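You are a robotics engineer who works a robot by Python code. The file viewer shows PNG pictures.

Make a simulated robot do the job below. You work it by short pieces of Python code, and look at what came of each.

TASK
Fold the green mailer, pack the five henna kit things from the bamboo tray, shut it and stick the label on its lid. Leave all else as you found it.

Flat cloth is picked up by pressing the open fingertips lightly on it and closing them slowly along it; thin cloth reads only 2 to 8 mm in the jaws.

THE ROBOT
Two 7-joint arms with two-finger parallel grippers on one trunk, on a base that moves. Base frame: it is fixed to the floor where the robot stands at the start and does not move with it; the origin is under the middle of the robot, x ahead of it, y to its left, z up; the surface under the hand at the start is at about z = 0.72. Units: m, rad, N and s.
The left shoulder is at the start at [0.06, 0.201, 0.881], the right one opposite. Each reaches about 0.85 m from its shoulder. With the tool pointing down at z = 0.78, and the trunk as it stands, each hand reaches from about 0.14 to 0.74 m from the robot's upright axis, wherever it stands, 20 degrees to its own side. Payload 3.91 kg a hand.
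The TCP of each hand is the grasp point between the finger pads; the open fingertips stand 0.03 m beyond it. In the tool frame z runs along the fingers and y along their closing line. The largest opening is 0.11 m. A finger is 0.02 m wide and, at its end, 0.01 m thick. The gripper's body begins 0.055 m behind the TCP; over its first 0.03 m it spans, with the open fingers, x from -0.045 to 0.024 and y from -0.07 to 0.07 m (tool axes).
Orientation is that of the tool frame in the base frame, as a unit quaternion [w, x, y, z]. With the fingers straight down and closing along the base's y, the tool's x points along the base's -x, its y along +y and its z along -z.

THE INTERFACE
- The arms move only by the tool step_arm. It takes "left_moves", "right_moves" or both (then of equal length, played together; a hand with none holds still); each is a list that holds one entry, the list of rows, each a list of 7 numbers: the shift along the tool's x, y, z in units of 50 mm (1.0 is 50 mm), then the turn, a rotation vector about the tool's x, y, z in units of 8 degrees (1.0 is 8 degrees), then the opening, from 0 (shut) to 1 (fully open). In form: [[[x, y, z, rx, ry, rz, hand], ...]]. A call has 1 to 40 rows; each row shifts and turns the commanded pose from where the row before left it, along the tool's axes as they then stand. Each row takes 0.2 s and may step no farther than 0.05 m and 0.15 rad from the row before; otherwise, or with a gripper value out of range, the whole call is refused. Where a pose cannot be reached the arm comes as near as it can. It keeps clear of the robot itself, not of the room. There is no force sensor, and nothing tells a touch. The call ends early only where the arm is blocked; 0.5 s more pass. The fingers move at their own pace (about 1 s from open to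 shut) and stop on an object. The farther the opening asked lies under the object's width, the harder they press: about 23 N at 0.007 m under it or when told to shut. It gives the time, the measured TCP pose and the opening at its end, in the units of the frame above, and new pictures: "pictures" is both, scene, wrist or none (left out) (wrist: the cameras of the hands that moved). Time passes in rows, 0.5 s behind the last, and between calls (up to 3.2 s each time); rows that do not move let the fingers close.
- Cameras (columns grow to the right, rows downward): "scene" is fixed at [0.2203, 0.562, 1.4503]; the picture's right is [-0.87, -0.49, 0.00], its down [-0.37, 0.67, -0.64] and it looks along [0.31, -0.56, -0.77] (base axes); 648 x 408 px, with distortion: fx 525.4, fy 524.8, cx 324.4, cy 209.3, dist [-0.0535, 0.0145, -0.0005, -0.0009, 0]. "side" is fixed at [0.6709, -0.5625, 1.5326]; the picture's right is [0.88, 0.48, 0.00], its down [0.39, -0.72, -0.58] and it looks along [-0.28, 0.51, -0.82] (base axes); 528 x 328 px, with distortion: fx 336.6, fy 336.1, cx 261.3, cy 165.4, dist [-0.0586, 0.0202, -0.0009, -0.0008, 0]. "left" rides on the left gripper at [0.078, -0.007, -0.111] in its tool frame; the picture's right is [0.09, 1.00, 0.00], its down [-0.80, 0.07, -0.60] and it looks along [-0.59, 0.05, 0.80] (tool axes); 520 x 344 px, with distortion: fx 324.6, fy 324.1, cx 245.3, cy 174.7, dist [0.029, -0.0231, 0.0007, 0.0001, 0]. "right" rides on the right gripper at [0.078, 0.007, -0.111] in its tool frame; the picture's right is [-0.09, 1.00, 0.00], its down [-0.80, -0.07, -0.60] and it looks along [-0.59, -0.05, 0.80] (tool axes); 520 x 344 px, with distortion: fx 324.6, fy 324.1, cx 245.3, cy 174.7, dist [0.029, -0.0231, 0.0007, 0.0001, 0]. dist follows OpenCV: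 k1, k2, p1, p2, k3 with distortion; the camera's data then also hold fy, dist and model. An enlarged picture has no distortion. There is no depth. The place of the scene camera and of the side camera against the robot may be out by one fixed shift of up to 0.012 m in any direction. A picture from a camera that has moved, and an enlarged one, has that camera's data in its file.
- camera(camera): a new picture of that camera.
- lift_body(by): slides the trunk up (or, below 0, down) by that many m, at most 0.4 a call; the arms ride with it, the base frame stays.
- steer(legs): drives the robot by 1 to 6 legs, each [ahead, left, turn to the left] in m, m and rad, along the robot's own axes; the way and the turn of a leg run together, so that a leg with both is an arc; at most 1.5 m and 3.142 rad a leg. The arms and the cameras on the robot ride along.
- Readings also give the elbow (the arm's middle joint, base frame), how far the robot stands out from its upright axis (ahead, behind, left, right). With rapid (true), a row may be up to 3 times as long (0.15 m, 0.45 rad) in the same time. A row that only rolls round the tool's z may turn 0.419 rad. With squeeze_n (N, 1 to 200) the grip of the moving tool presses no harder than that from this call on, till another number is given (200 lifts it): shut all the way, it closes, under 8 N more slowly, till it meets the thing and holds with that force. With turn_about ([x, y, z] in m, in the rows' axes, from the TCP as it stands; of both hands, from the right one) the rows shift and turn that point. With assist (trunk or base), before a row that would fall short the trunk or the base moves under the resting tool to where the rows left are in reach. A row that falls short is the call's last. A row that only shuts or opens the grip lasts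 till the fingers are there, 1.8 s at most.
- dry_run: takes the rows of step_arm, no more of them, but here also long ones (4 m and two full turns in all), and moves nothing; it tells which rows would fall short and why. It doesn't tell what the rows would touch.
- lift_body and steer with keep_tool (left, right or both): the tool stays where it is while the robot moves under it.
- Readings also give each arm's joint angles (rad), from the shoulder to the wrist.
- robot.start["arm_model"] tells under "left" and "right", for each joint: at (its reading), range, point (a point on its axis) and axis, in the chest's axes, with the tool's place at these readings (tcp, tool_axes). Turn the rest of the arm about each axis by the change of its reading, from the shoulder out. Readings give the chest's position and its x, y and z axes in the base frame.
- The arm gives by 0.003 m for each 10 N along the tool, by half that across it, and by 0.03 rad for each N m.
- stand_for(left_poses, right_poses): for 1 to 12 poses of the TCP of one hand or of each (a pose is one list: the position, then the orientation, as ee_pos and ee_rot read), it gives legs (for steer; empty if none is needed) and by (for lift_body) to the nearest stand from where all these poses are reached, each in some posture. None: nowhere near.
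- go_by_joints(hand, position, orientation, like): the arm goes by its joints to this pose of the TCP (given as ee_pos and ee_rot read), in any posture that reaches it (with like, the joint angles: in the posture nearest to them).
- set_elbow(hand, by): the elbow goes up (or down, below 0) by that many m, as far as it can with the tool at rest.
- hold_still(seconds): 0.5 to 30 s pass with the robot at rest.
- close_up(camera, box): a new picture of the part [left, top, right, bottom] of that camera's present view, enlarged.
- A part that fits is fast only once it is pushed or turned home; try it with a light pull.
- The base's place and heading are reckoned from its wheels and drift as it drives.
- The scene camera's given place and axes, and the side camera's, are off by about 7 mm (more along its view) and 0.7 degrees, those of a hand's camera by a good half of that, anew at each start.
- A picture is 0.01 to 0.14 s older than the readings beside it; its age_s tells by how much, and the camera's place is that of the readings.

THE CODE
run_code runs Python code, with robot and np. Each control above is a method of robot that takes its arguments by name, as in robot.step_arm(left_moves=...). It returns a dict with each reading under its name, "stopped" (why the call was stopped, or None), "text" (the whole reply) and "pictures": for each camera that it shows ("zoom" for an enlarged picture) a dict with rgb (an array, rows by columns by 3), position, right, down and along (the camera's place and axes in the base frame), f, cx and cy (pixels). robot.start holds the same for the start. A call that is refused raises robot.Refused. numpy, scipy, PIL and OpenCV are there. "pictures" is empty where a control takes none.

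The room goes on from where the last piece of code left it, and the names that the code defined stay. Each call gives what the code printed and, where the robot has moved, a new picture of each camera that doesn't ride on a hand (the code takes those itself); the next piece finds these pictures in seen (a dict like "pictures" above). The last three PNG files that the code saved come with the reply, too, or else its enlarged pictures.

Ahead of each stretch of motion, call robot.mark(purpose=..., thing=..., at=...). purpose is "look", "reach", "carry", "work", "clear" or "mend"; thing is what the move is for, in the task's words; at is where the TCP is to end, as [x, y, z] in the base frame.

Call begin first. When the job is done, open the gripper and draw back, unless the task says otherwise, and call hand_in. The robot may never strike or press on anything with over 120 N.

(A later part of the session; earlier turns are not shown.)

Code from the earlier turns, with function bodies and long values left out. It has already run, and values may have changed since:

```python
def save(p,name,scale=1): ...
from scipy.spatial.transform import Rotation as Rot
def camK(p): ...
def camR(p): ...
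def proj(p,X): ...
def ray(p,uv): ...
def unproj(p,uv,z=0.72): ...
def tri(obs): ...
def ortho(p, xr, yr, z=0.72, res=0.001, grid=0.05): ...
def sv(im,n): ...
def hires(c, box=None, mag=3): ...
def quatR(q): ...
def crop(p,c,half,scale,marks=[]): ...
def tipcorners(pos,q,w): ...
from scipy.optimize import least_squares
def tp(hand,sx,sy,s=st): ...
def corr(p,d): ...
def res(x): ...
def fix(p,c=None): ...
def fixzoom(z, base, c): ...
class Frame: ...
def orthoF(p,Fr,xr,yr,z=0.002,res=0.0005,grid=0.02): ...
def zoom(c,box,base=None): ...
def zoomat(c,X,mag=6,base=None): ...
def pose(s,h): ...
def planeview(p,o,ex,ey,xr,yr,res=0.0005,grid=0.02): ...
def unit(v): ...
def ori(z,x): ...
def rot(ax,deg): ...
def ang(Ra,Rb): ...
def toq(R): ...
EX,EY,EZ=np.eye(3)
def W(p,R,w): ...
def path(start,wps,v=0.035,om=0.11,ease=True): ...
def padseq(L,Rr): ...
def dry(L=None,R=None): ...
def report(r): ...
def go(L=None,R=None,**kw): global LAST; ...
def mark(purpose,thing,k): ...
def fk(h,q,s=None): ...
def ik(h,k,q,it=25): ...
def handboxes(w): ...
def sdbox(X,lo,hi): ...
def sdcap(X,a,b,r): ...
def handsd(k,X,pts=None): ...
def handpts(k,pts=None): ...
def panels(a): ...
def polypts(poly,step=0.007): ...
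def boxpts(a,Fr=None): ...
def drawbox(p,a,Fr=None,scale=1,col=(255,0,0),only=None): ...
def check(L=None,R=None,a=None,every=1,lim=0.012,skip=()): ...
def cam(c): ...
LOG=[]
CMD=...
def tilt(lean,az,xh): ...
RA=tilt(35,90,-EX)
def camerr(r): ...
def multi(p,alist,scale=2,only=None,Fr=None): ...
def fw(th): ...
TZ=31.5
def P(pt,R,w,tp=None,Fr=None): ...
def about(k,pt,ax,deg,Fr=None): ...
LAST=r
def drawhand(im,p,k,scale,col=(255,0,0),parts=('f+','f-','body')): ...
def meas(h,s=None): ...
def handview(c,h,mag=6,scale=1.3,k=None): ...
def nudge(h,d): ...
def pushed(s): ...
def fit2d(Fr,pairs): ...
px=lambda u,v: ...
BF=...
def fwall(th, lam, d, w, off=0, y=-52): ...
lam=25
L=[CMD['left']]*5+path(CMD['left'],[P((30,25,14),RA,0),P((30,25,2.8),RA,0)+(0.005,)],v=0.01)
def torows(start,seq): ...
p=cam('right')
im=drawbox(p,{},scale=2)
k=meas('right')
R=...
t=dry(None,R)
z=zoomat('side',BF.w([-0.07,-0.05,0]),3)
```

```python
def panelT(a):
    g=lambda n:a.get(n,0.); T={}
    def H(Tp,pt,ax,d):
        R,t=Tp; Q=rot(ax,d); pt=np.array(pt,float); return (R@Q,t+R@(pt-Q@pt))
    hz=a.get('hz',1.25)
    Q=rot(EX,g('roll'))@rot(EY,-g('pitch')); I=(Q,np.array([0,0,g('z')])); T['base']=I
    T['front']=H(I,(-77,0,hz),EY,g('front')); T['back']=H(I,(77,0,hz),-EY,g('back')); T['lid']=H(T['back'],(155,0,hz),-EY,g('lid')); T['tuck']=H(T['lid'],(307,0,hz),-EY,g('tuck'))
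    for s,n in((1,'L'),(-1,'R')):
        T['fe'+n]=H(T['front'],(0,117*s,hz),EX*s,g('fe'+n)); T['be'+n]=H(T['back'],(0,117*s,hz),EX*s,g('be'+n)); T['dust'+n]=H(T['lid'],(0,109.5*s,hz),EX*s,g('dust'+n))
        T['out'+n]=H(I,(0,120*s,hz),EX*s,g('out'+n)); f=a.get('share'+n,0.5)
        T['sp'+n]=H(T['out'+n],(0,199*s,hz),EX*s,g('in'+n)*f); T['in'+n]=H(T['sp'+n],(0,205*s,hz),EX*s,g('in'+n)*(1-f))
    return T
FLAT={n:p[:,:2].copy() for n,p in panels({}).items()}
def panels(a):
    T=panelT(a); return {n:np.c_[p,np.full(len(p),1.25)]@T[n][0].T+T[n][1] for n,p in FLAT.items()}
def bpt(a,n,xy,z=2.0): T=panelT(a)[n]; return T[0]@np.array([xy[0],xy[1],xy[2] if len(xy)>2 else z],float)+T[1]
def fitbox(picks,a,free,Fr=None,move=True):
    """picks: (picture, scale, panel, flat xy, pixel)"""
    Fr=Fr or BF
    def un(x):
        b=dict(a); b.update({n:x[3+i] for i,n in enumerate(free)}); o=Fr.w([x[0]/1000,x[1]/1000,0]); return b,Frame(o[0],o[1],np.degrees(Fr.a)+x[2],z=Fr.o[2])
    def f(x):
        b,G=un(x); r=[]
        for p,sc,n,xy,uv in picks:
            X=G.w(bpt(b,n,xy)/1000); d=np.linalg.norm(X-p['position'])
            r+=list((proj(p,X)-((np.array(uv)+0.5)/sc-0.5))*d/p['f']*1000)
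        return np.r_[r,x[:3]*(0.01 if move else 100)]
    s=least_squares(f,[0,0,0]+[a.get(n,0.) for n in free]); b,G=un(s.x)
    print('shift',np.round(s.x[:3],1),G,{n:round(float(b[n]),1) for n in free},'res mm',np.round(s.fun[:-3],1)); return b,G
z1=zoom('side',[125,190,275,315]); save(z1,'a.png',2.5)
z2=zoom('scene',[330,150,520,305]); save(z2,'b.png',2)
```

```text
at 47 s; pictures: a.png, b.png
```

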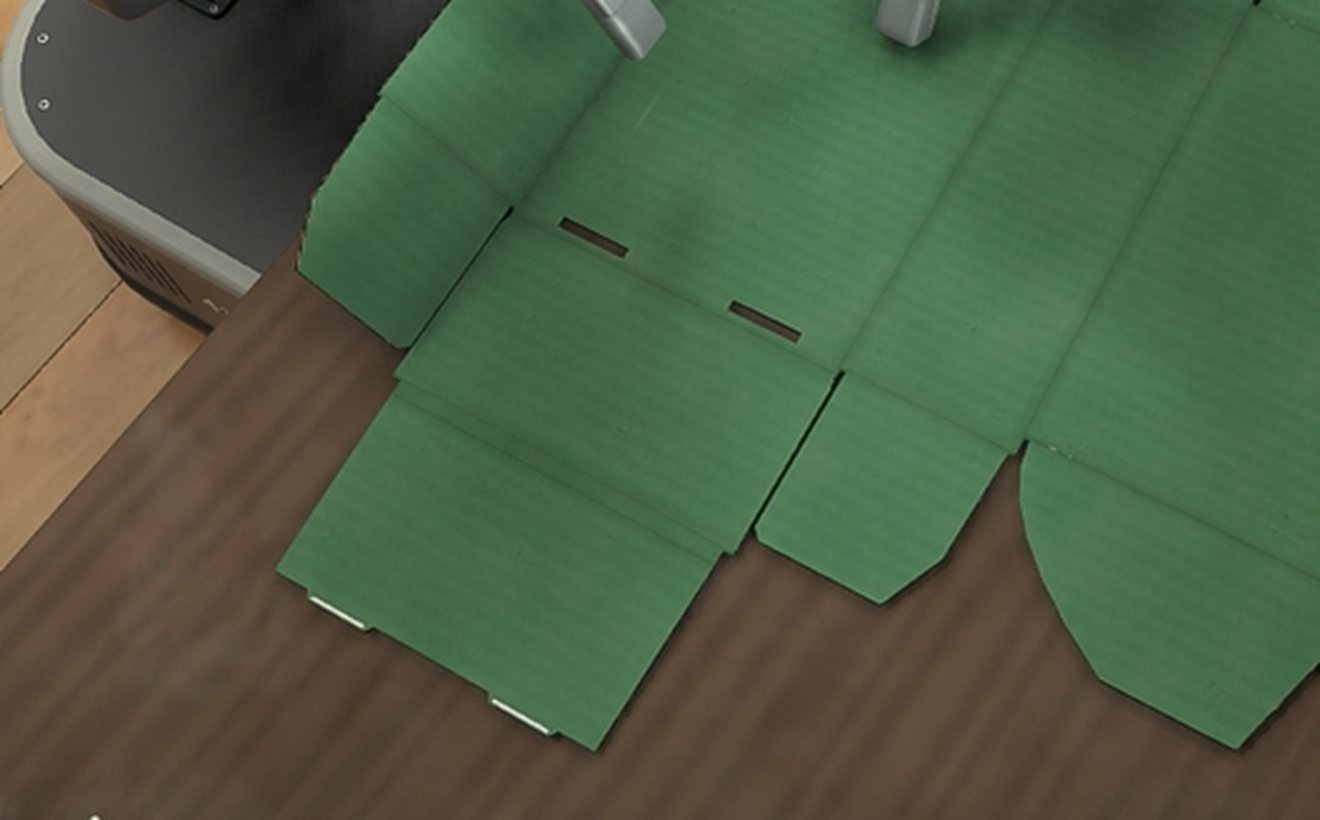

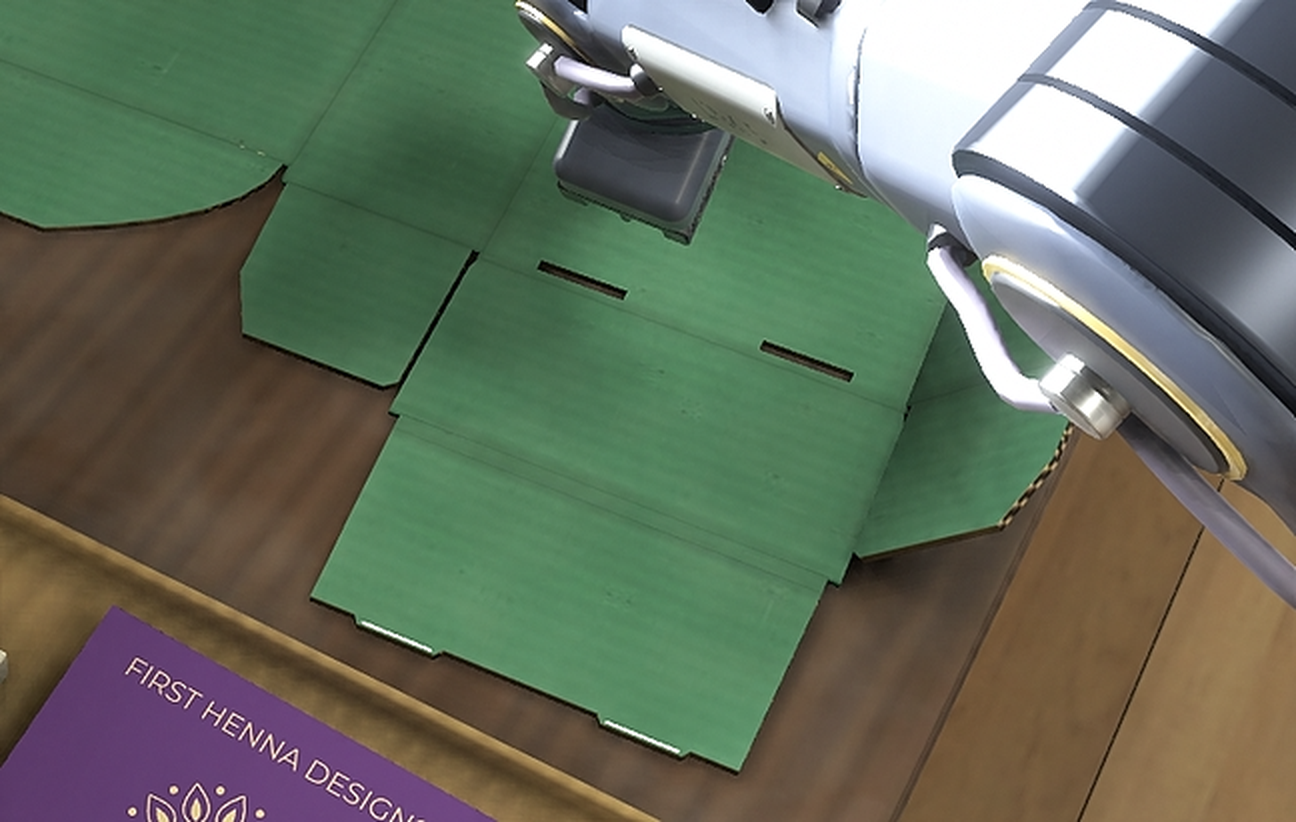

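```python
picks=[(z1,2.5,'inR',(-71.2,-281),(276,569)),(z1,2.5,'inR',(71.2,-281),(596,750)),(z1,2.5,'beR',(137.3,-190.4),(881,603)),(z1,2.5,'dustR',(275.6,-178.3),(1237,748)),(z1,2.5,'base',(-41,-114.2),(594,238)),(z1,2.5,'base',(41,-114.2),(765,322)),
(z1,2.5,'front',(-154.5,-117.5),(380,94)),(z1,2.5,'feR',(-137.3,-190.4),(299,268)),
(z2,2,'inL',(71.2,281),(312,595)),(z2,2,'inL',(-71.2,281),(740,766)),(z2,2,'base',(41,114.2),(582,280)),(z2,2,'base',(-41,114.2),(807,361)),(z2,2,'feL',(-137.3,190.4),(999,524))]
A,G=fitbox(picks,{'front':50},['front'])
```

```text
shift [8.7 0.1 2.3] Frame(0.3498,-0.2025,2.25) {'front': 48.2} res mm [ 0.1  0.8 -0.1  0.4  0.4  0.4  0.   0.5 -0.2 -0.5  0.1 -0.4  0.  -1.1 -0.8  0.4  0.4  0.6 -0.3  1.1 -0.1  0.1 -0.3 -0.1 -0.3 -0.2]
at 47 s; pictures: none, as the robot has not moved
```

```python
BF=G
kp=P((-75.8,-52,18),tilt(0,180,-EY),0)
R=path(CMD['right'],[fwall(62,22,46,56,-0.5),fwall(78,11,55,28,-0.5),kp],v=0.012,om=0.07)
R+=[kp]*2
kl=CMD['left']; L=path(kl,[(kl[0]+[0.004,0,0],kl[1],0.)],v=0.002)
check(L,R,None,every=2,lim=0.02); dry(L,R)
mark('work','green mailer: front wall',kp)
r=go(L,R,pictures='wrist')
sv(drawbox(cam('right'),{'front':90},scale=2),'a.png')
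if 0.0003<r['right_width']<0.005 or True:
    z=zoomat('side',BF.w([-0.07,-0.05,0]),3); sv(drawbox(z,{'front':90},scale=2),'b.png')
```

```text
rows 9 joint margin {'left': [np.float64(1.1), 4, 0], 'right': [np.float64(0.34), 4, 0]} end q {'left': [-0.16, 0.92, 0.31, 1.54, -0.01, 0.62, 0.35], 'right': [-0.1, 0.4, 0.06, 2.02, -0.5, 0.85, -1.09]}
  near: left/table -1.7@0, right/table 19.5@6
dry 9 rows: every row is in reach
left tip(box mm) [28.8 26.4  9.3] err mm [2.2 1.8 5.1] err deg [-0.5 -0.5  0. ] w 0.0 q [-0.15  0.9   0.32  1.55 -0.    0.61  0.34]
right tip(box mm) [-71.6 -51.1  22.5] err mm [3.7 0.8 3. ] err deg [ 0.2 -0.9  0.9] w 2.9 q [-0.14  0.39  0.02  2.02 -0.48  0.84 -1.12]
t 48.8 stopped None chest z 0.8808
at 49 s; pictures: scene, side, a.png, b.png
```

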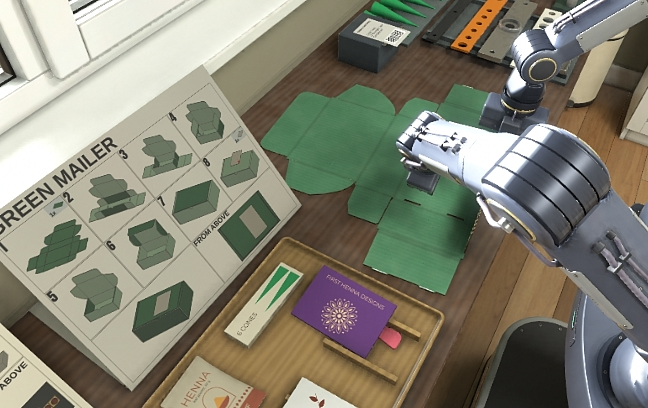

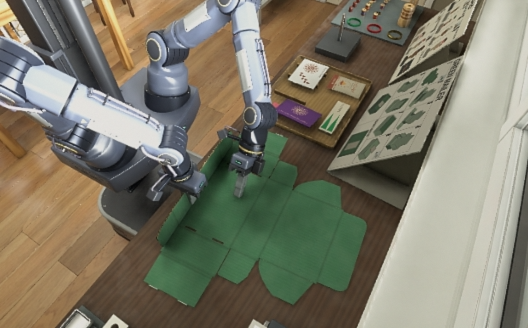

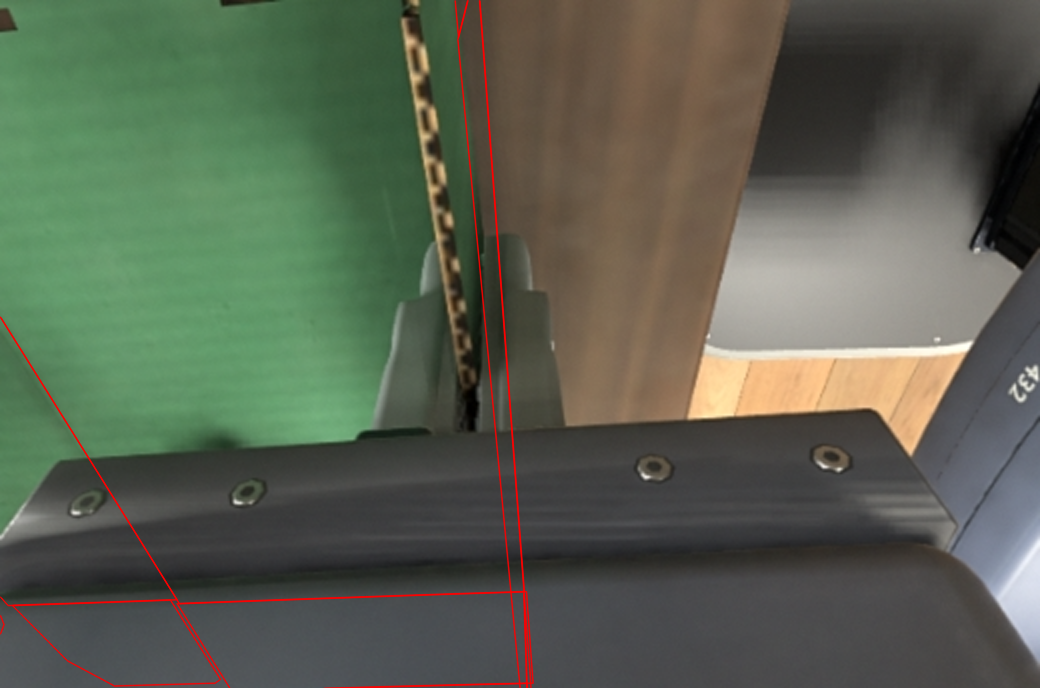

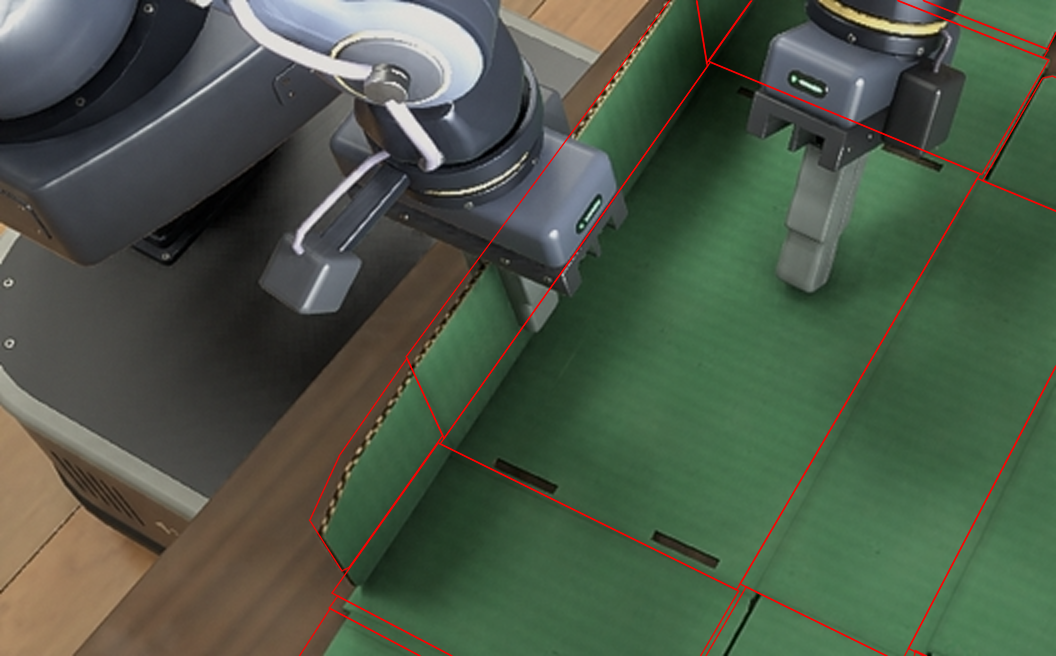

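```python
z1=zoom('side',[125,190,275,315]); z2=zoom('scene',[330,150,520,305])
def ptsview(z,a,sc,Fr=None): return drawbox(z,a,Fr,sc)
save(z1,'a.png',2.5); save(z2,'b.png',2)
```

```text
at 49 s; pictures: a.png, b.png
```

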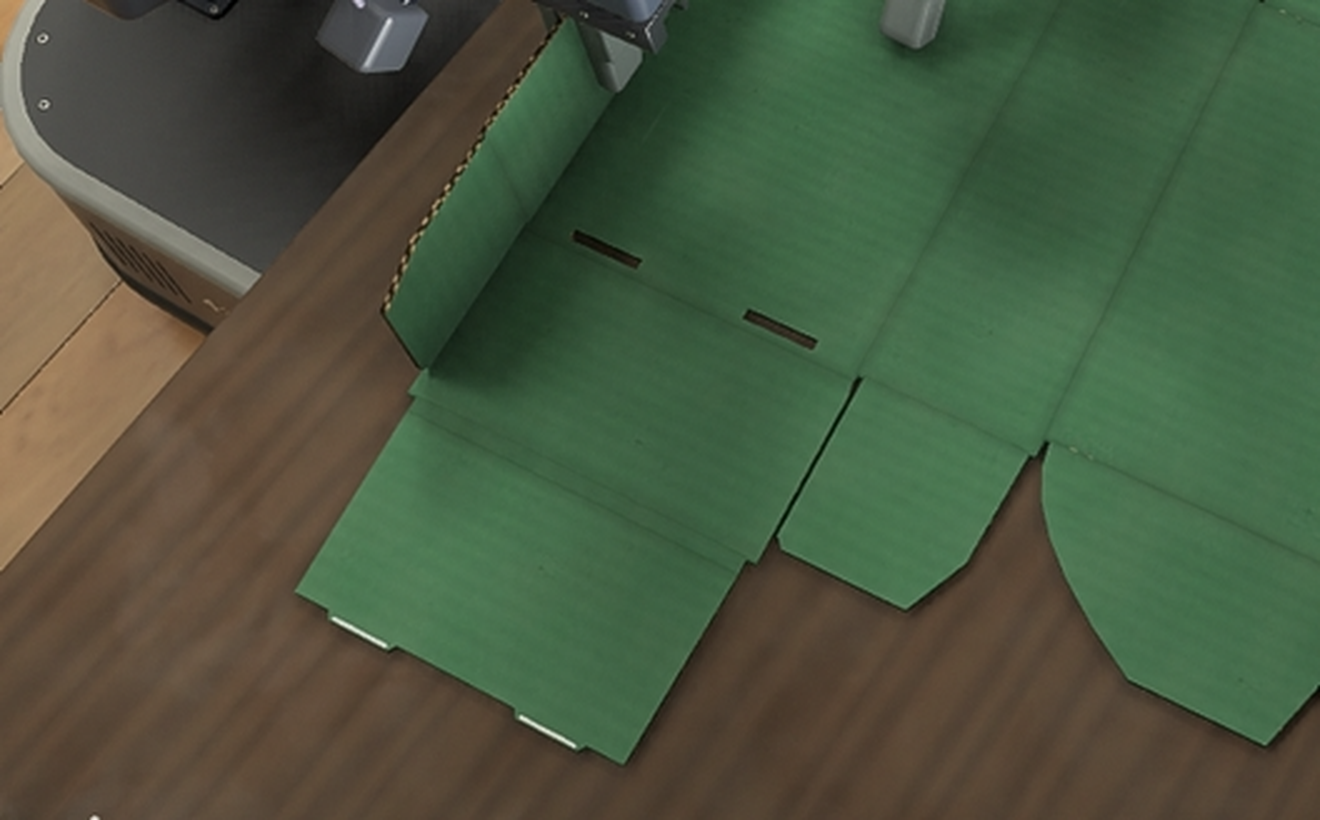

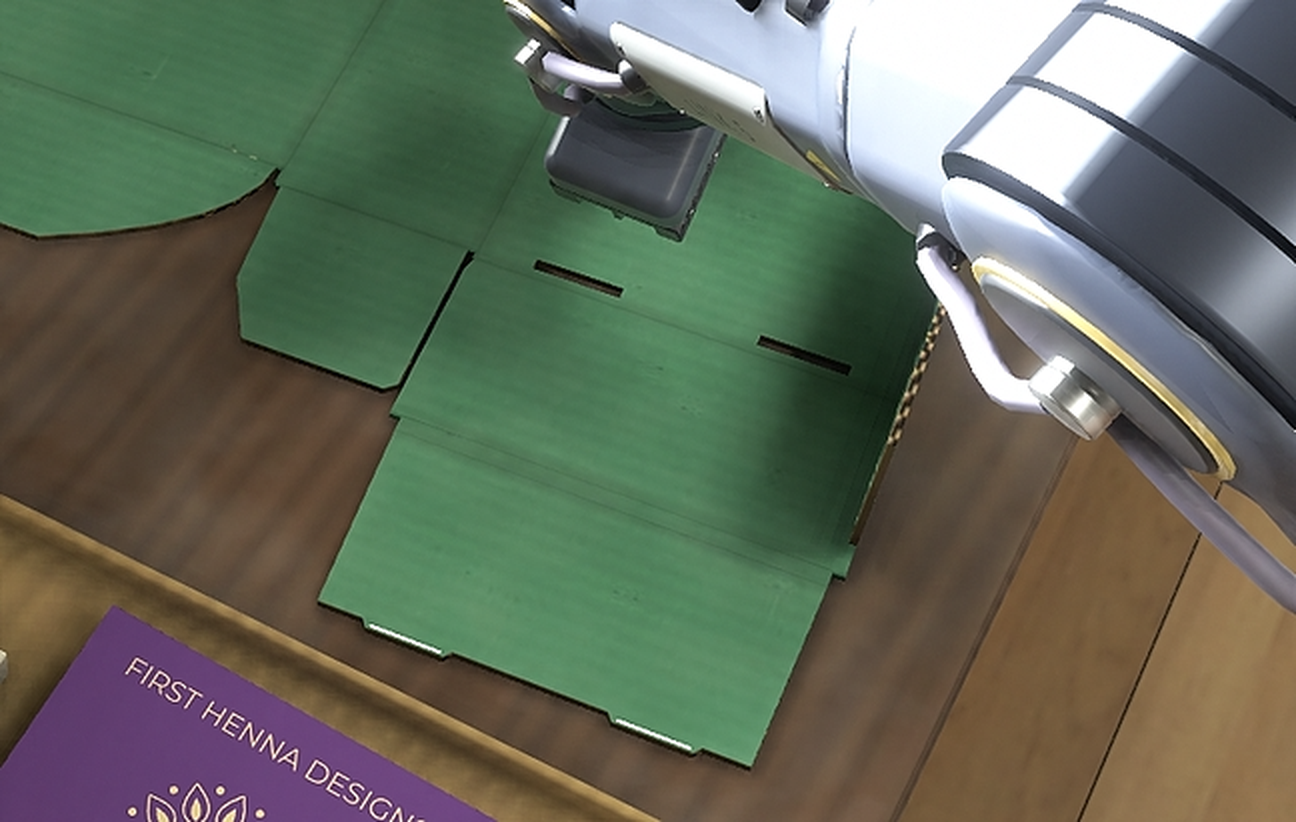

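```python
picks=[(z1,2.5,'inR',(-71.2,-281),(296,591)),(z1,2.5,'inR',(71.2,-281),(625,763)),(z1,2.5,'beR',(137.3,-190.4),(906,608)),(z1,2.5,'dustR',(275.6,-178.3),(1267,744)),(z1,2.5,'base',(-41,-114.2),(607,249)),(z1,2.5,'base',(41,-114.2),(780,329)),
(z1,2.5,'feR',(-137.3,-190.4),(387,311)),(z2,2,'inL',(71.2,281),(319,599)),(z2,2,'inL',(-71.2,281),(752,763)),(z2,2,'base',(41,114.2),(578,278)),(z2,2,'base',(-41,114.2),(804,355))]
A,BF=fitbox(picks,{'front':90},['front']); report(LAST)
kp=P((-76.2,-52,20.3),tilt(0,180,-EY),0); print('shift of command',np.round((kp[0]-CMD['right'][0])@BF.R*1000,1))
R=[kp,kp]+path(kp,[about(kp,(-76.2,0,1.25),EY,d) for d in(8,16,23,30)],om=0.075)
def earpose(y,r_,z,gam,w):
    g=np.radians(gam); return P((77+r_,y,z),ori([-np.sin(g),-np.cos(g),0],EX),w)
L=path(CMD['left'],[P((30,40,35),RA,0)+(0.02,),P((90,150,110),tilt(60,85,[0,0.3,1]),20),earpose(220,52,95,15,60)],v=0.04,om=0.135)
print(len(L),len(R)); check(L,R,{'front':110},every=2,lim=0.02); t=dry(L,R)
```

```text
shift [ 4.4 -1.   1.4] Frame(0.3543,-0.2033,3.69) {'front': 89.3} res mm [ 0.2  0.1 -0.3  0.3  0.4  0.3 -0.2  0.4 -0.5 -0.4  0.4 -0.2 -0.4  0.8  0.3  0.8 -0.6  0.8 -0.1  0.3 -0.2  0.1]
left tip(box mm) [25.1 26.7  9.3] err mm [2.3 1.8 5.1] err deg [-0.6 -0.5  0. ] w 0.0 q [-0.15  0.9   0.32  1.55 -0.    0.61  0.34]
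right tip(box mm) [-77.3 -48.2  22.5] err mm [3.7 0.7 3. ] err deg [ 0.2 -0.9  0.9] w 2.9 q [-0.14  0.39  0.02  2.02 -0.48  0.84 -1.12]
t 48.8 stopped None chest z 0.8808
shift of command [ 5.3 -3.   2.3]
30 9
rows 30 joint margin {'left': [np.float64(0.27), 6, 29], 'right': [np.float64(0.54), 6, 8]} end q {'left': [0.32, 1.2, 0.17, 0.84, 0.91, 1.74, 2.64], 'right': [-0.08, 0.75, 0.03, 1.52, -0.3, 1.46, -1.31]}
  near: right/F-/front -7.3@4, right/F+/front -6.2@8, right/f+/front -4.5@8, right/f-/front -3.4@4, left/f+/base 10.7@0, left/table 11.9@0, right/f-/base 13.0@8, right/table 14.0@8, left/cam/card 15.6@29, left/f-/base 16.4@0, right/f+/base 17.8@8, left/body/tray 19.0@29
dry 30 rows: every row is in reach
at 49 s; pictures: scene, side
```

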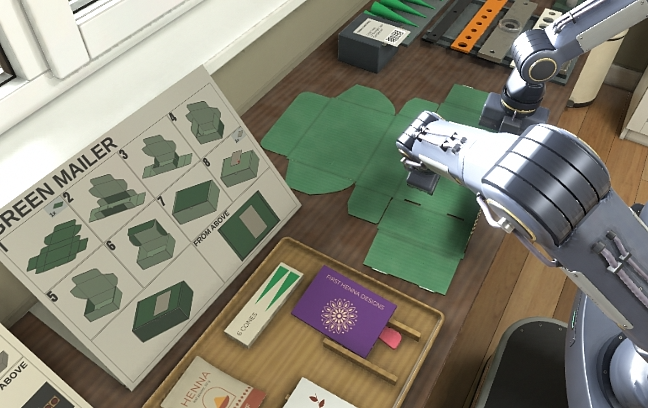

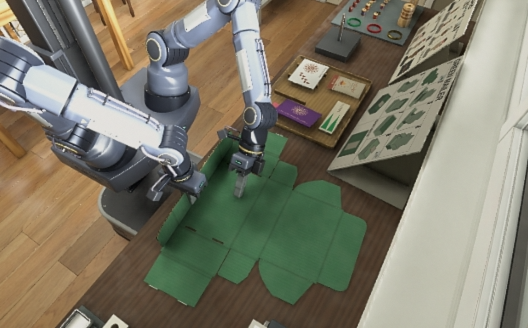

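```python
kp=P((-76.6,-49.3,20.6),tilt(0,180,-EY),0); print('shift of command',np.round((kp[0]-CMD['right'][0])@BF.R*1000,1))
R=[kp]+path(kp,[about(kp,(-76.6,0,1.25),EY,d) for d in(8,16,23,30)],om=0.075)
check(None,R,None,every=2,lim=0.02)
mark('work','green mailer: front wall',R[-1])
r=go(None,R)
k=CMD['right']; r=go(None,[(k[0],k[1],0.045)],pictures='wrist')
z1=zoom('side',[125,190,275,315]); z2=zoom('scene',[330,150,520,305])
save(z1,'a.png',2.5); sv(multi(z2,[{'front':80},{'front':90},{'front':100},{'front':110}],2,['feL']),'b.png'); save(cam('right'),'c.png',2)
```

```text
shift of command [ 4.9 -0.3  2.6]
rows 8 joint margin {'left': [np.float64(1.11), 4, 7], 'right': [np.float64(0.55), 6, 7]} end q {'left': [-0.16, 0.92, 0.32, 1.54, -0.01, 0.62, 0.35], 'right': [-0.08, 0.75, 0.03, 1.52, -0.3, 1.46, -1.3]}
  near: left/table -1.7@0, right/table 14.3@7
left tip(box mm) [25.5 26.5  9.4] err mm [2.7 1.6 5.2] err deg [-0.6 -0.6  0. ] w 0.0 q [-0.15  0.9   0.32  1.55 -0.    0.61  0.34]
right tip(box mm) [-67.  -49.2  20.5] err mm [-0.7  0.1  1.1] err deg [0.1 0.3 0.1] w 2.8 q [-0.08  0.75  0.04  1.52 -0.3   1.47 -1.3 ]
t 50.8 stopped None chest z 0.8806
left tip(box mm) [25.6 26.5  9.4] err mm [2.7 1.6 5.2] err deg [-0.6 -0.5  0.1] w 0.0 q [-0.15  0.9   0.32  1.55 -0.    0.61  0.34]
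right tip(box mm) [-68.3 -48.4  21.2] err mm [-1.9  0.8  1.8] err deg [0.3 0.4 0.3] w 44.0 q [-0.08  0.75  0.05  1.52 -0.3   1.48 -1.3 ]
t 51.9 stopped None chest z 0.8806
at 52 s; pictures: scene, side, a.png, b.png, c.png
```

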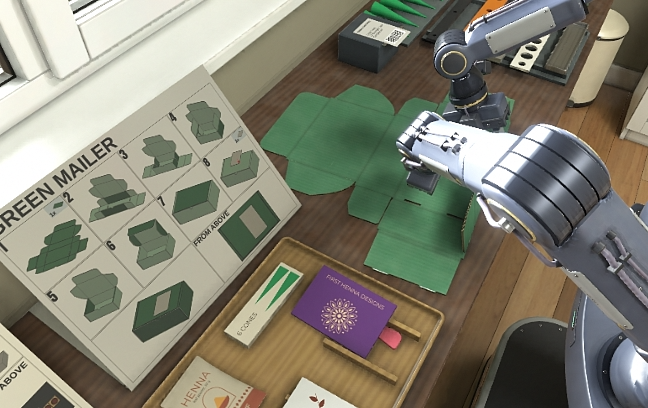

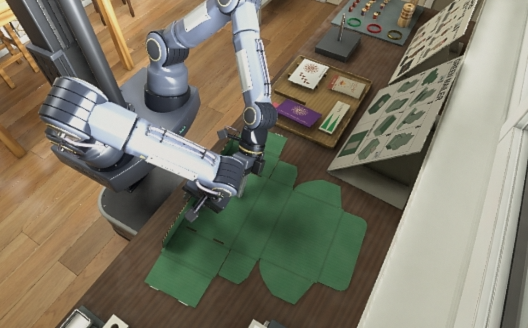

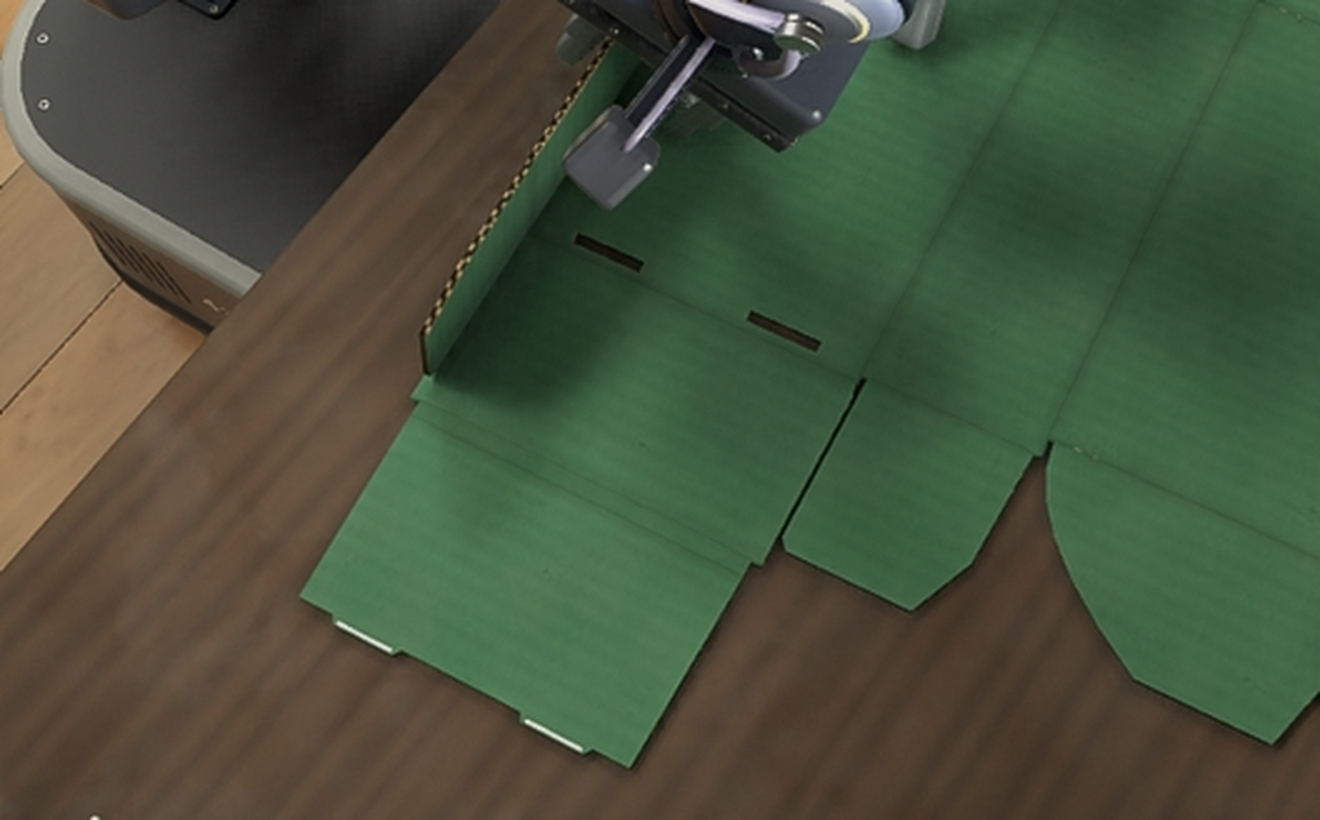

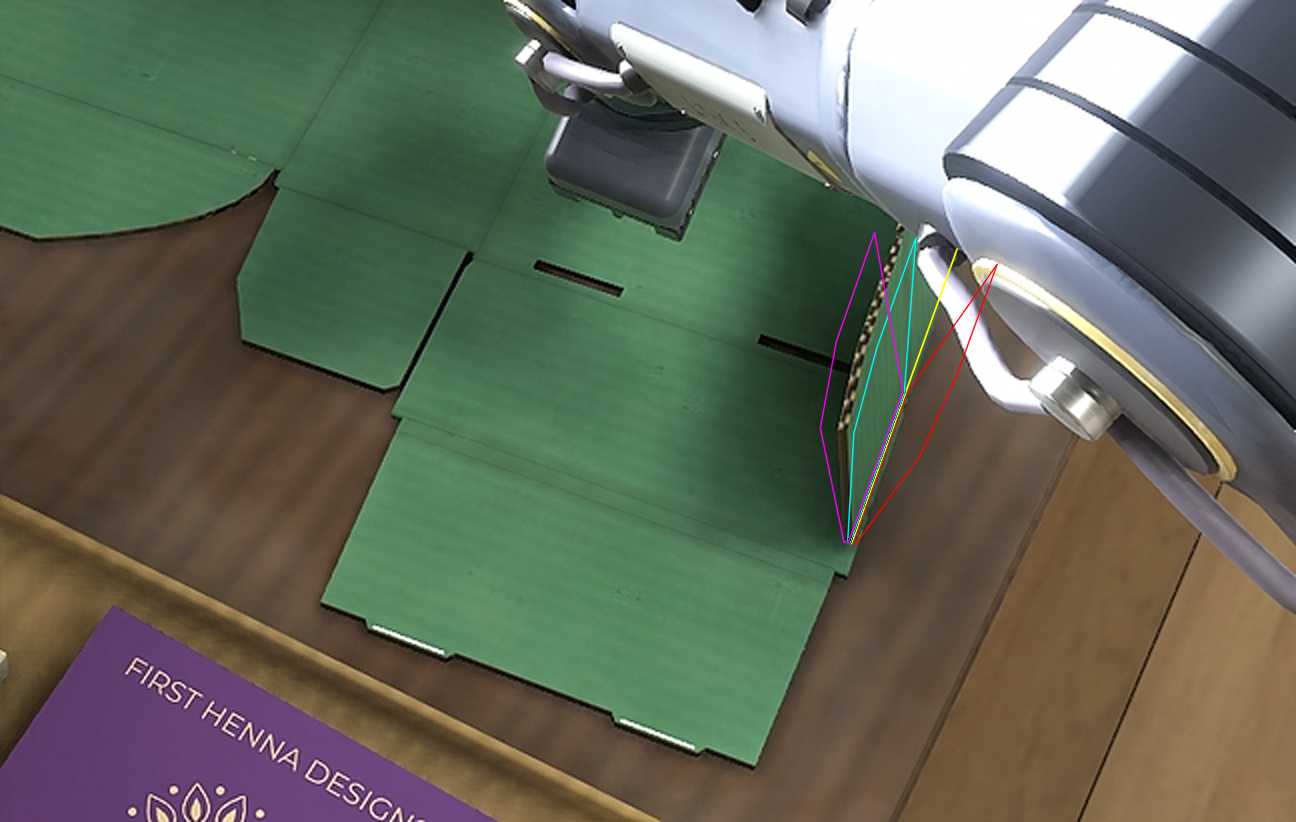

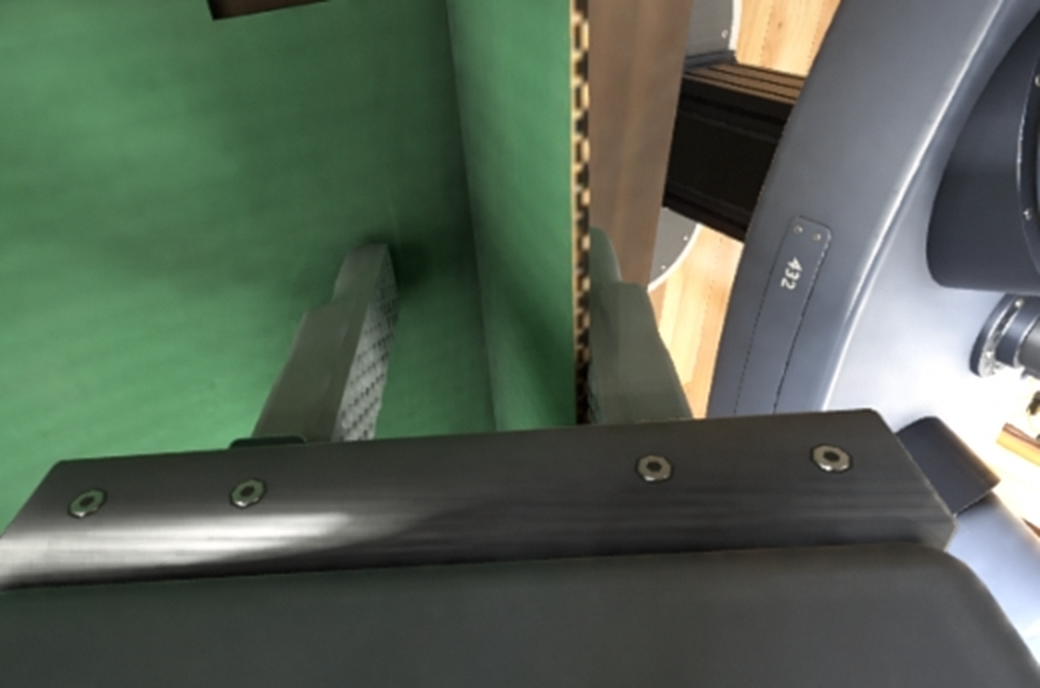

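```python
kp=P((-76.6,-49.3,20.6),tilt(0,180,-EY),45)
R=path(CMD['right'],[about(kp,(-76.6,0,1.25),EY,d) for d in(20,10,0)],om=0.11)
mark('work','green mailer: front wall',R[-1])
r=go(None,R,pictures='wrist')
z2=zoom('scene',[330,150,520,305])
sv(multi(z2,[{'front':70},{'front':80},{'front':90},{'front':100}],2,['feL']),'b.png'); save(cam('right'),'c.png',2)
```

```text
left tip(box mm) [25.7 26.5  9.4] err mm [2.8 1.6 5.2] err deg [-0.6 -0.5  0.1] w 0.0 q [-0.15  0.9   0.32  1.55 -0.    0.61  0.34]
right tip(box mm) [-76.6 -49.1  22. ] err mm [ 0.2  0.1 -0.1] err deg [0.2 0.3 0.4] w 45.0 q [-0.13  0.4   0.04  1.99 -0.48  0.87 -1.14]
t 53.3 stopped None chest z 0.8805
at 53 s; pictures: scene, side, b.png, c.png
```

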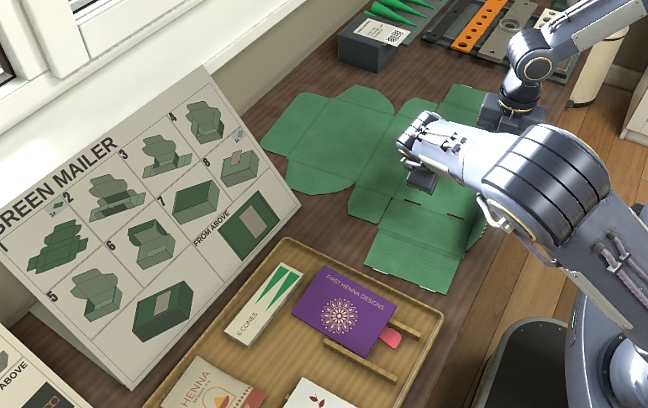

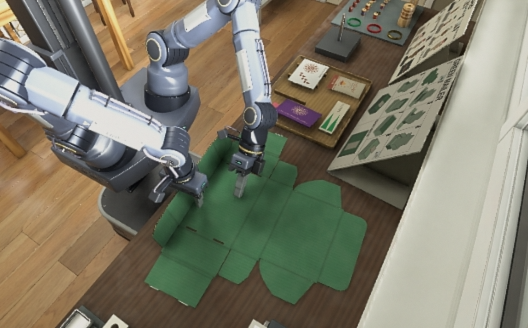

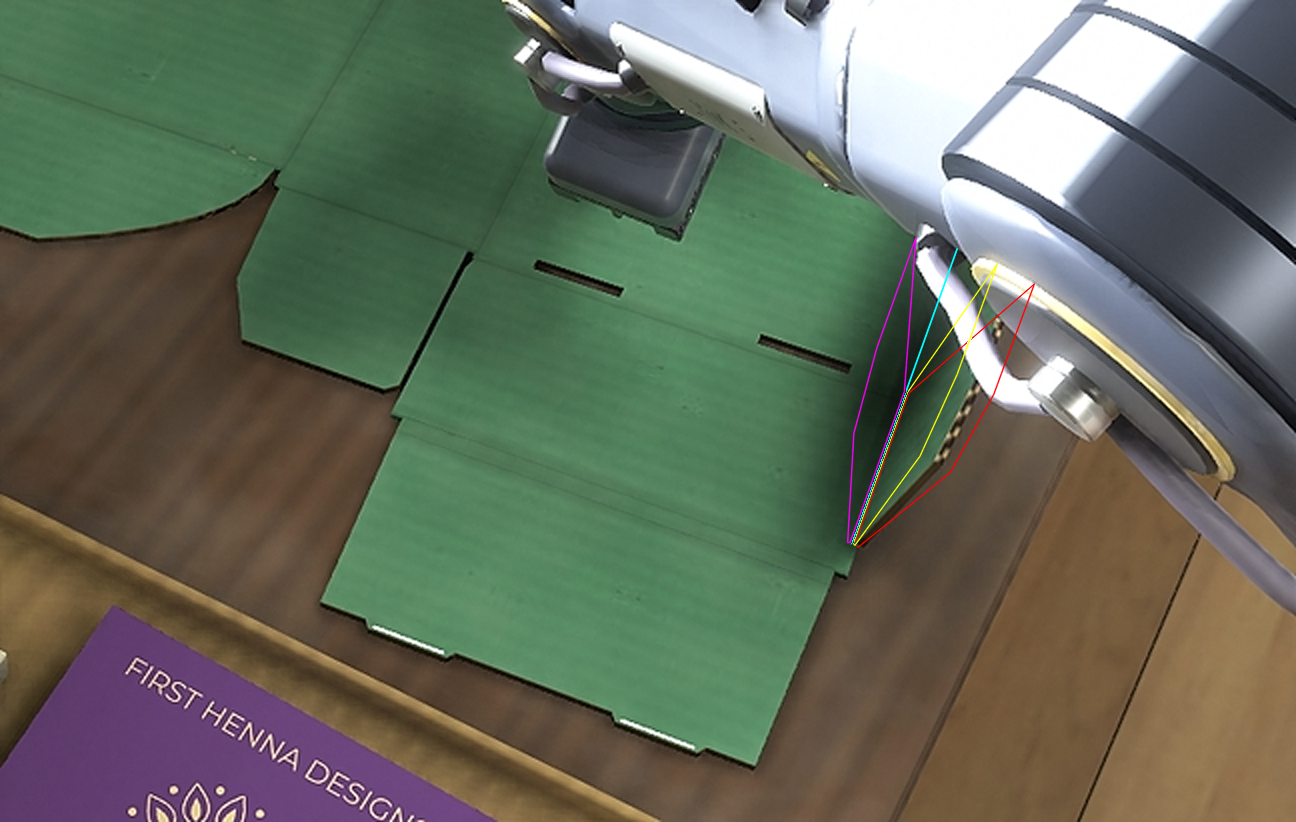

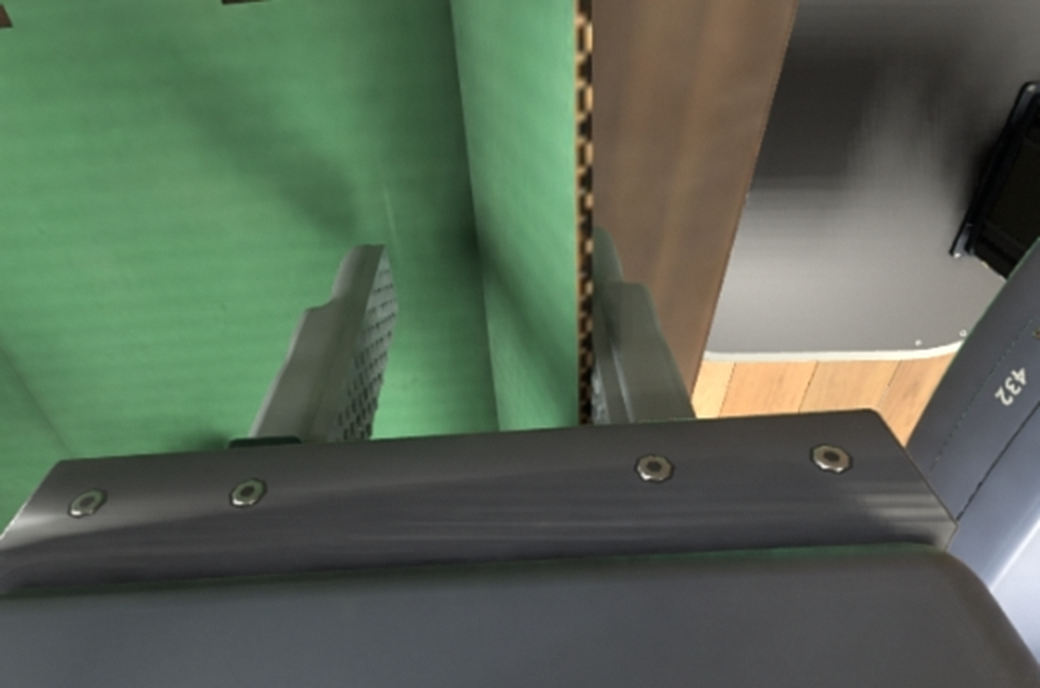

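```python
k=CMD['right']; mark('look','green mailer: springback of the front wall',k)
r=go(None,[(k[0],k[1],0.11)],pictures='wrist')
z2=zoom('scene',[330,150,520,305])
sv(multi(z2,[{'front':40},{'front':50},{'front':60},{'front':70}],2,['feL']),'b.png'); save(cam('right'),'c.png',2)
```

```text
left tip(box mm) [25.6 26.5  9.4] err mm [2.8 1.6 5.2] err deg [-0.6 -0.4  0.1] w 0.0 q [-0.15  0.9   0.32  1.55 -0.    0.61  0.34]
right tip(box mm) [-74.6 -48.2  22.6] err mm [2.2 1.  0.5] err deg [0.3 0.4 0.4] w 109.9 q [-0.13  0.4   0.04  1.99 -0.47  0.87 -1.14]
t 54.7 stopped None chest z 0.8805
at 55 s; pictures: scene, side, b.png, c.png
```

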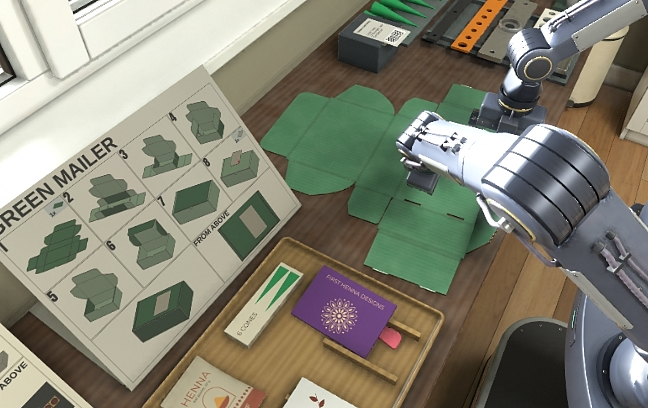

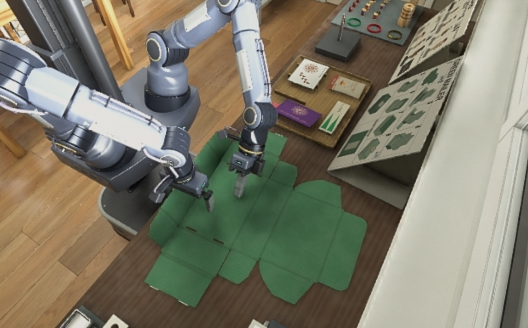

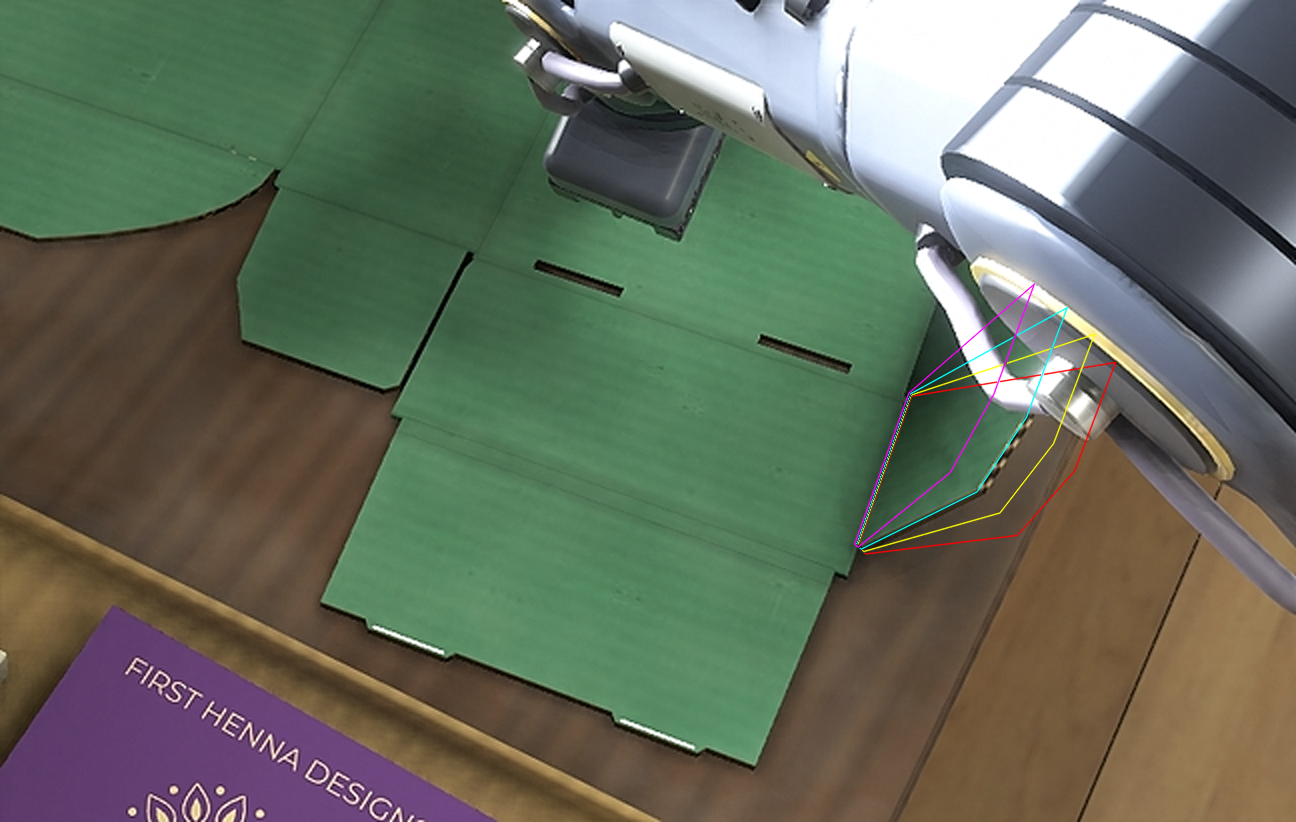

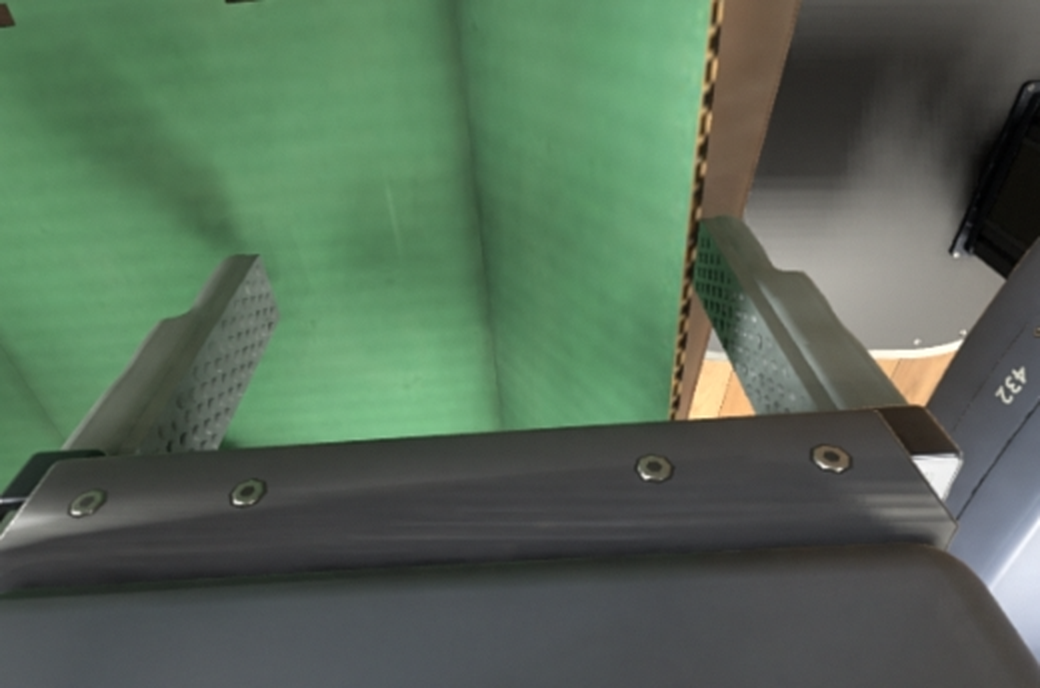

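```python
RV=tilt(0,180,-EY)
def fpush(th,r_=57,y=-50,w=110):
    t=np.radians(th); return P(np.array([-77+0.8,y,1.25])+r_*np.array([-np.cos(t),0,np.sin(t)])+1.3*np.array([-np.sin(t),0,-np.cos(t)]),RV,w,(0,w/2,TZ))
R=path(CMD['right'],[P((-112,-50,38),RV,110,(0,55,TZ))]+[fpush(t) for t in(90,110,130,150,165)]+[fpush(173)+(0.005,)],v=0.014)
R+=[R[-1]]
n1=len(R)
R2=path(R[-1],[fpush(t,r_) for t,r_ in((160,57),(135,57),(110,57),(85,57),(66,56))],v=0.02)
check(None,R+R2,None,every=2,lim=0.025); dry(None,R+R2)
mark('work','green mailer: crease the front wall',R[-1])
r=go(None,R)
z2=zoom('side',[125,190,275,315]); sv(multi(z2,[{'front':165},{'front':173}],2,['feR']),'a.png')
r=go(None,R2)
z2=zoom('scene',[330,150,520,305])
sv(multi(z2,[{'front':80},{'front':90},{'front':100},{'front':110}],2,['feL']),'b.png'); save(cam('right'),'c.png',2)
```

```text
rows 19 joint margin {'left': [np.float64(1.1), 4, 0], 'right': [np.float64(0.69), 4, 0]} end q {'left': [-0.16, 0.91, 0.32, 1.55, -0.01, 0.61, 0.34], 'right': [-0.13, 0.41, 0.05, 1.85, -0.44, 0.99, -1.19]}
  near: left/table -1.7@0, right/table 11.0@12, hands/body 20.0@10
dry 19 rows: every row is in reach
left tip(box mm) [25.6 26.4  9.3] err mm [2.7 1.6 5.1] err deg [-0.7 -0.6  0.2] w 0.0 q [-0.15  0.91  0.32  1.55 -0.    0.61  0.34]
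right tip(box mm) [ 32.3 -49.   20.2] err mm [-1.3  1.   9.2] err deg [-0.1  3.1  0.3] w 109.9 q [-0.09  0.69  0.05  1.52 -0.43  1.08 -1.26]
t 57.7 stopped None chest z 0.8811
left tip(box mm) [25.7 26.5  9.4] err mm [2.8 1.6 5.2] err deg [-0.6 -0.7  0.1] w 0.0 q [-0.15  0.9   0.32  1.55 -0.    0.61  0.34]
right tip(box mm) [-44.3 -49.4  53.3] err mm [ 0.8  0.5 -0.1] err deg [ 0.1 -0.1  0.1] w 109.9 q [-0.13  0.41  0.06  1.85 -0.44  0.99 -1.18]
t 59.4 stopped None chest z 0.8802
at 59 s; pictures: scene, side, a.png, b.png, c.png
```

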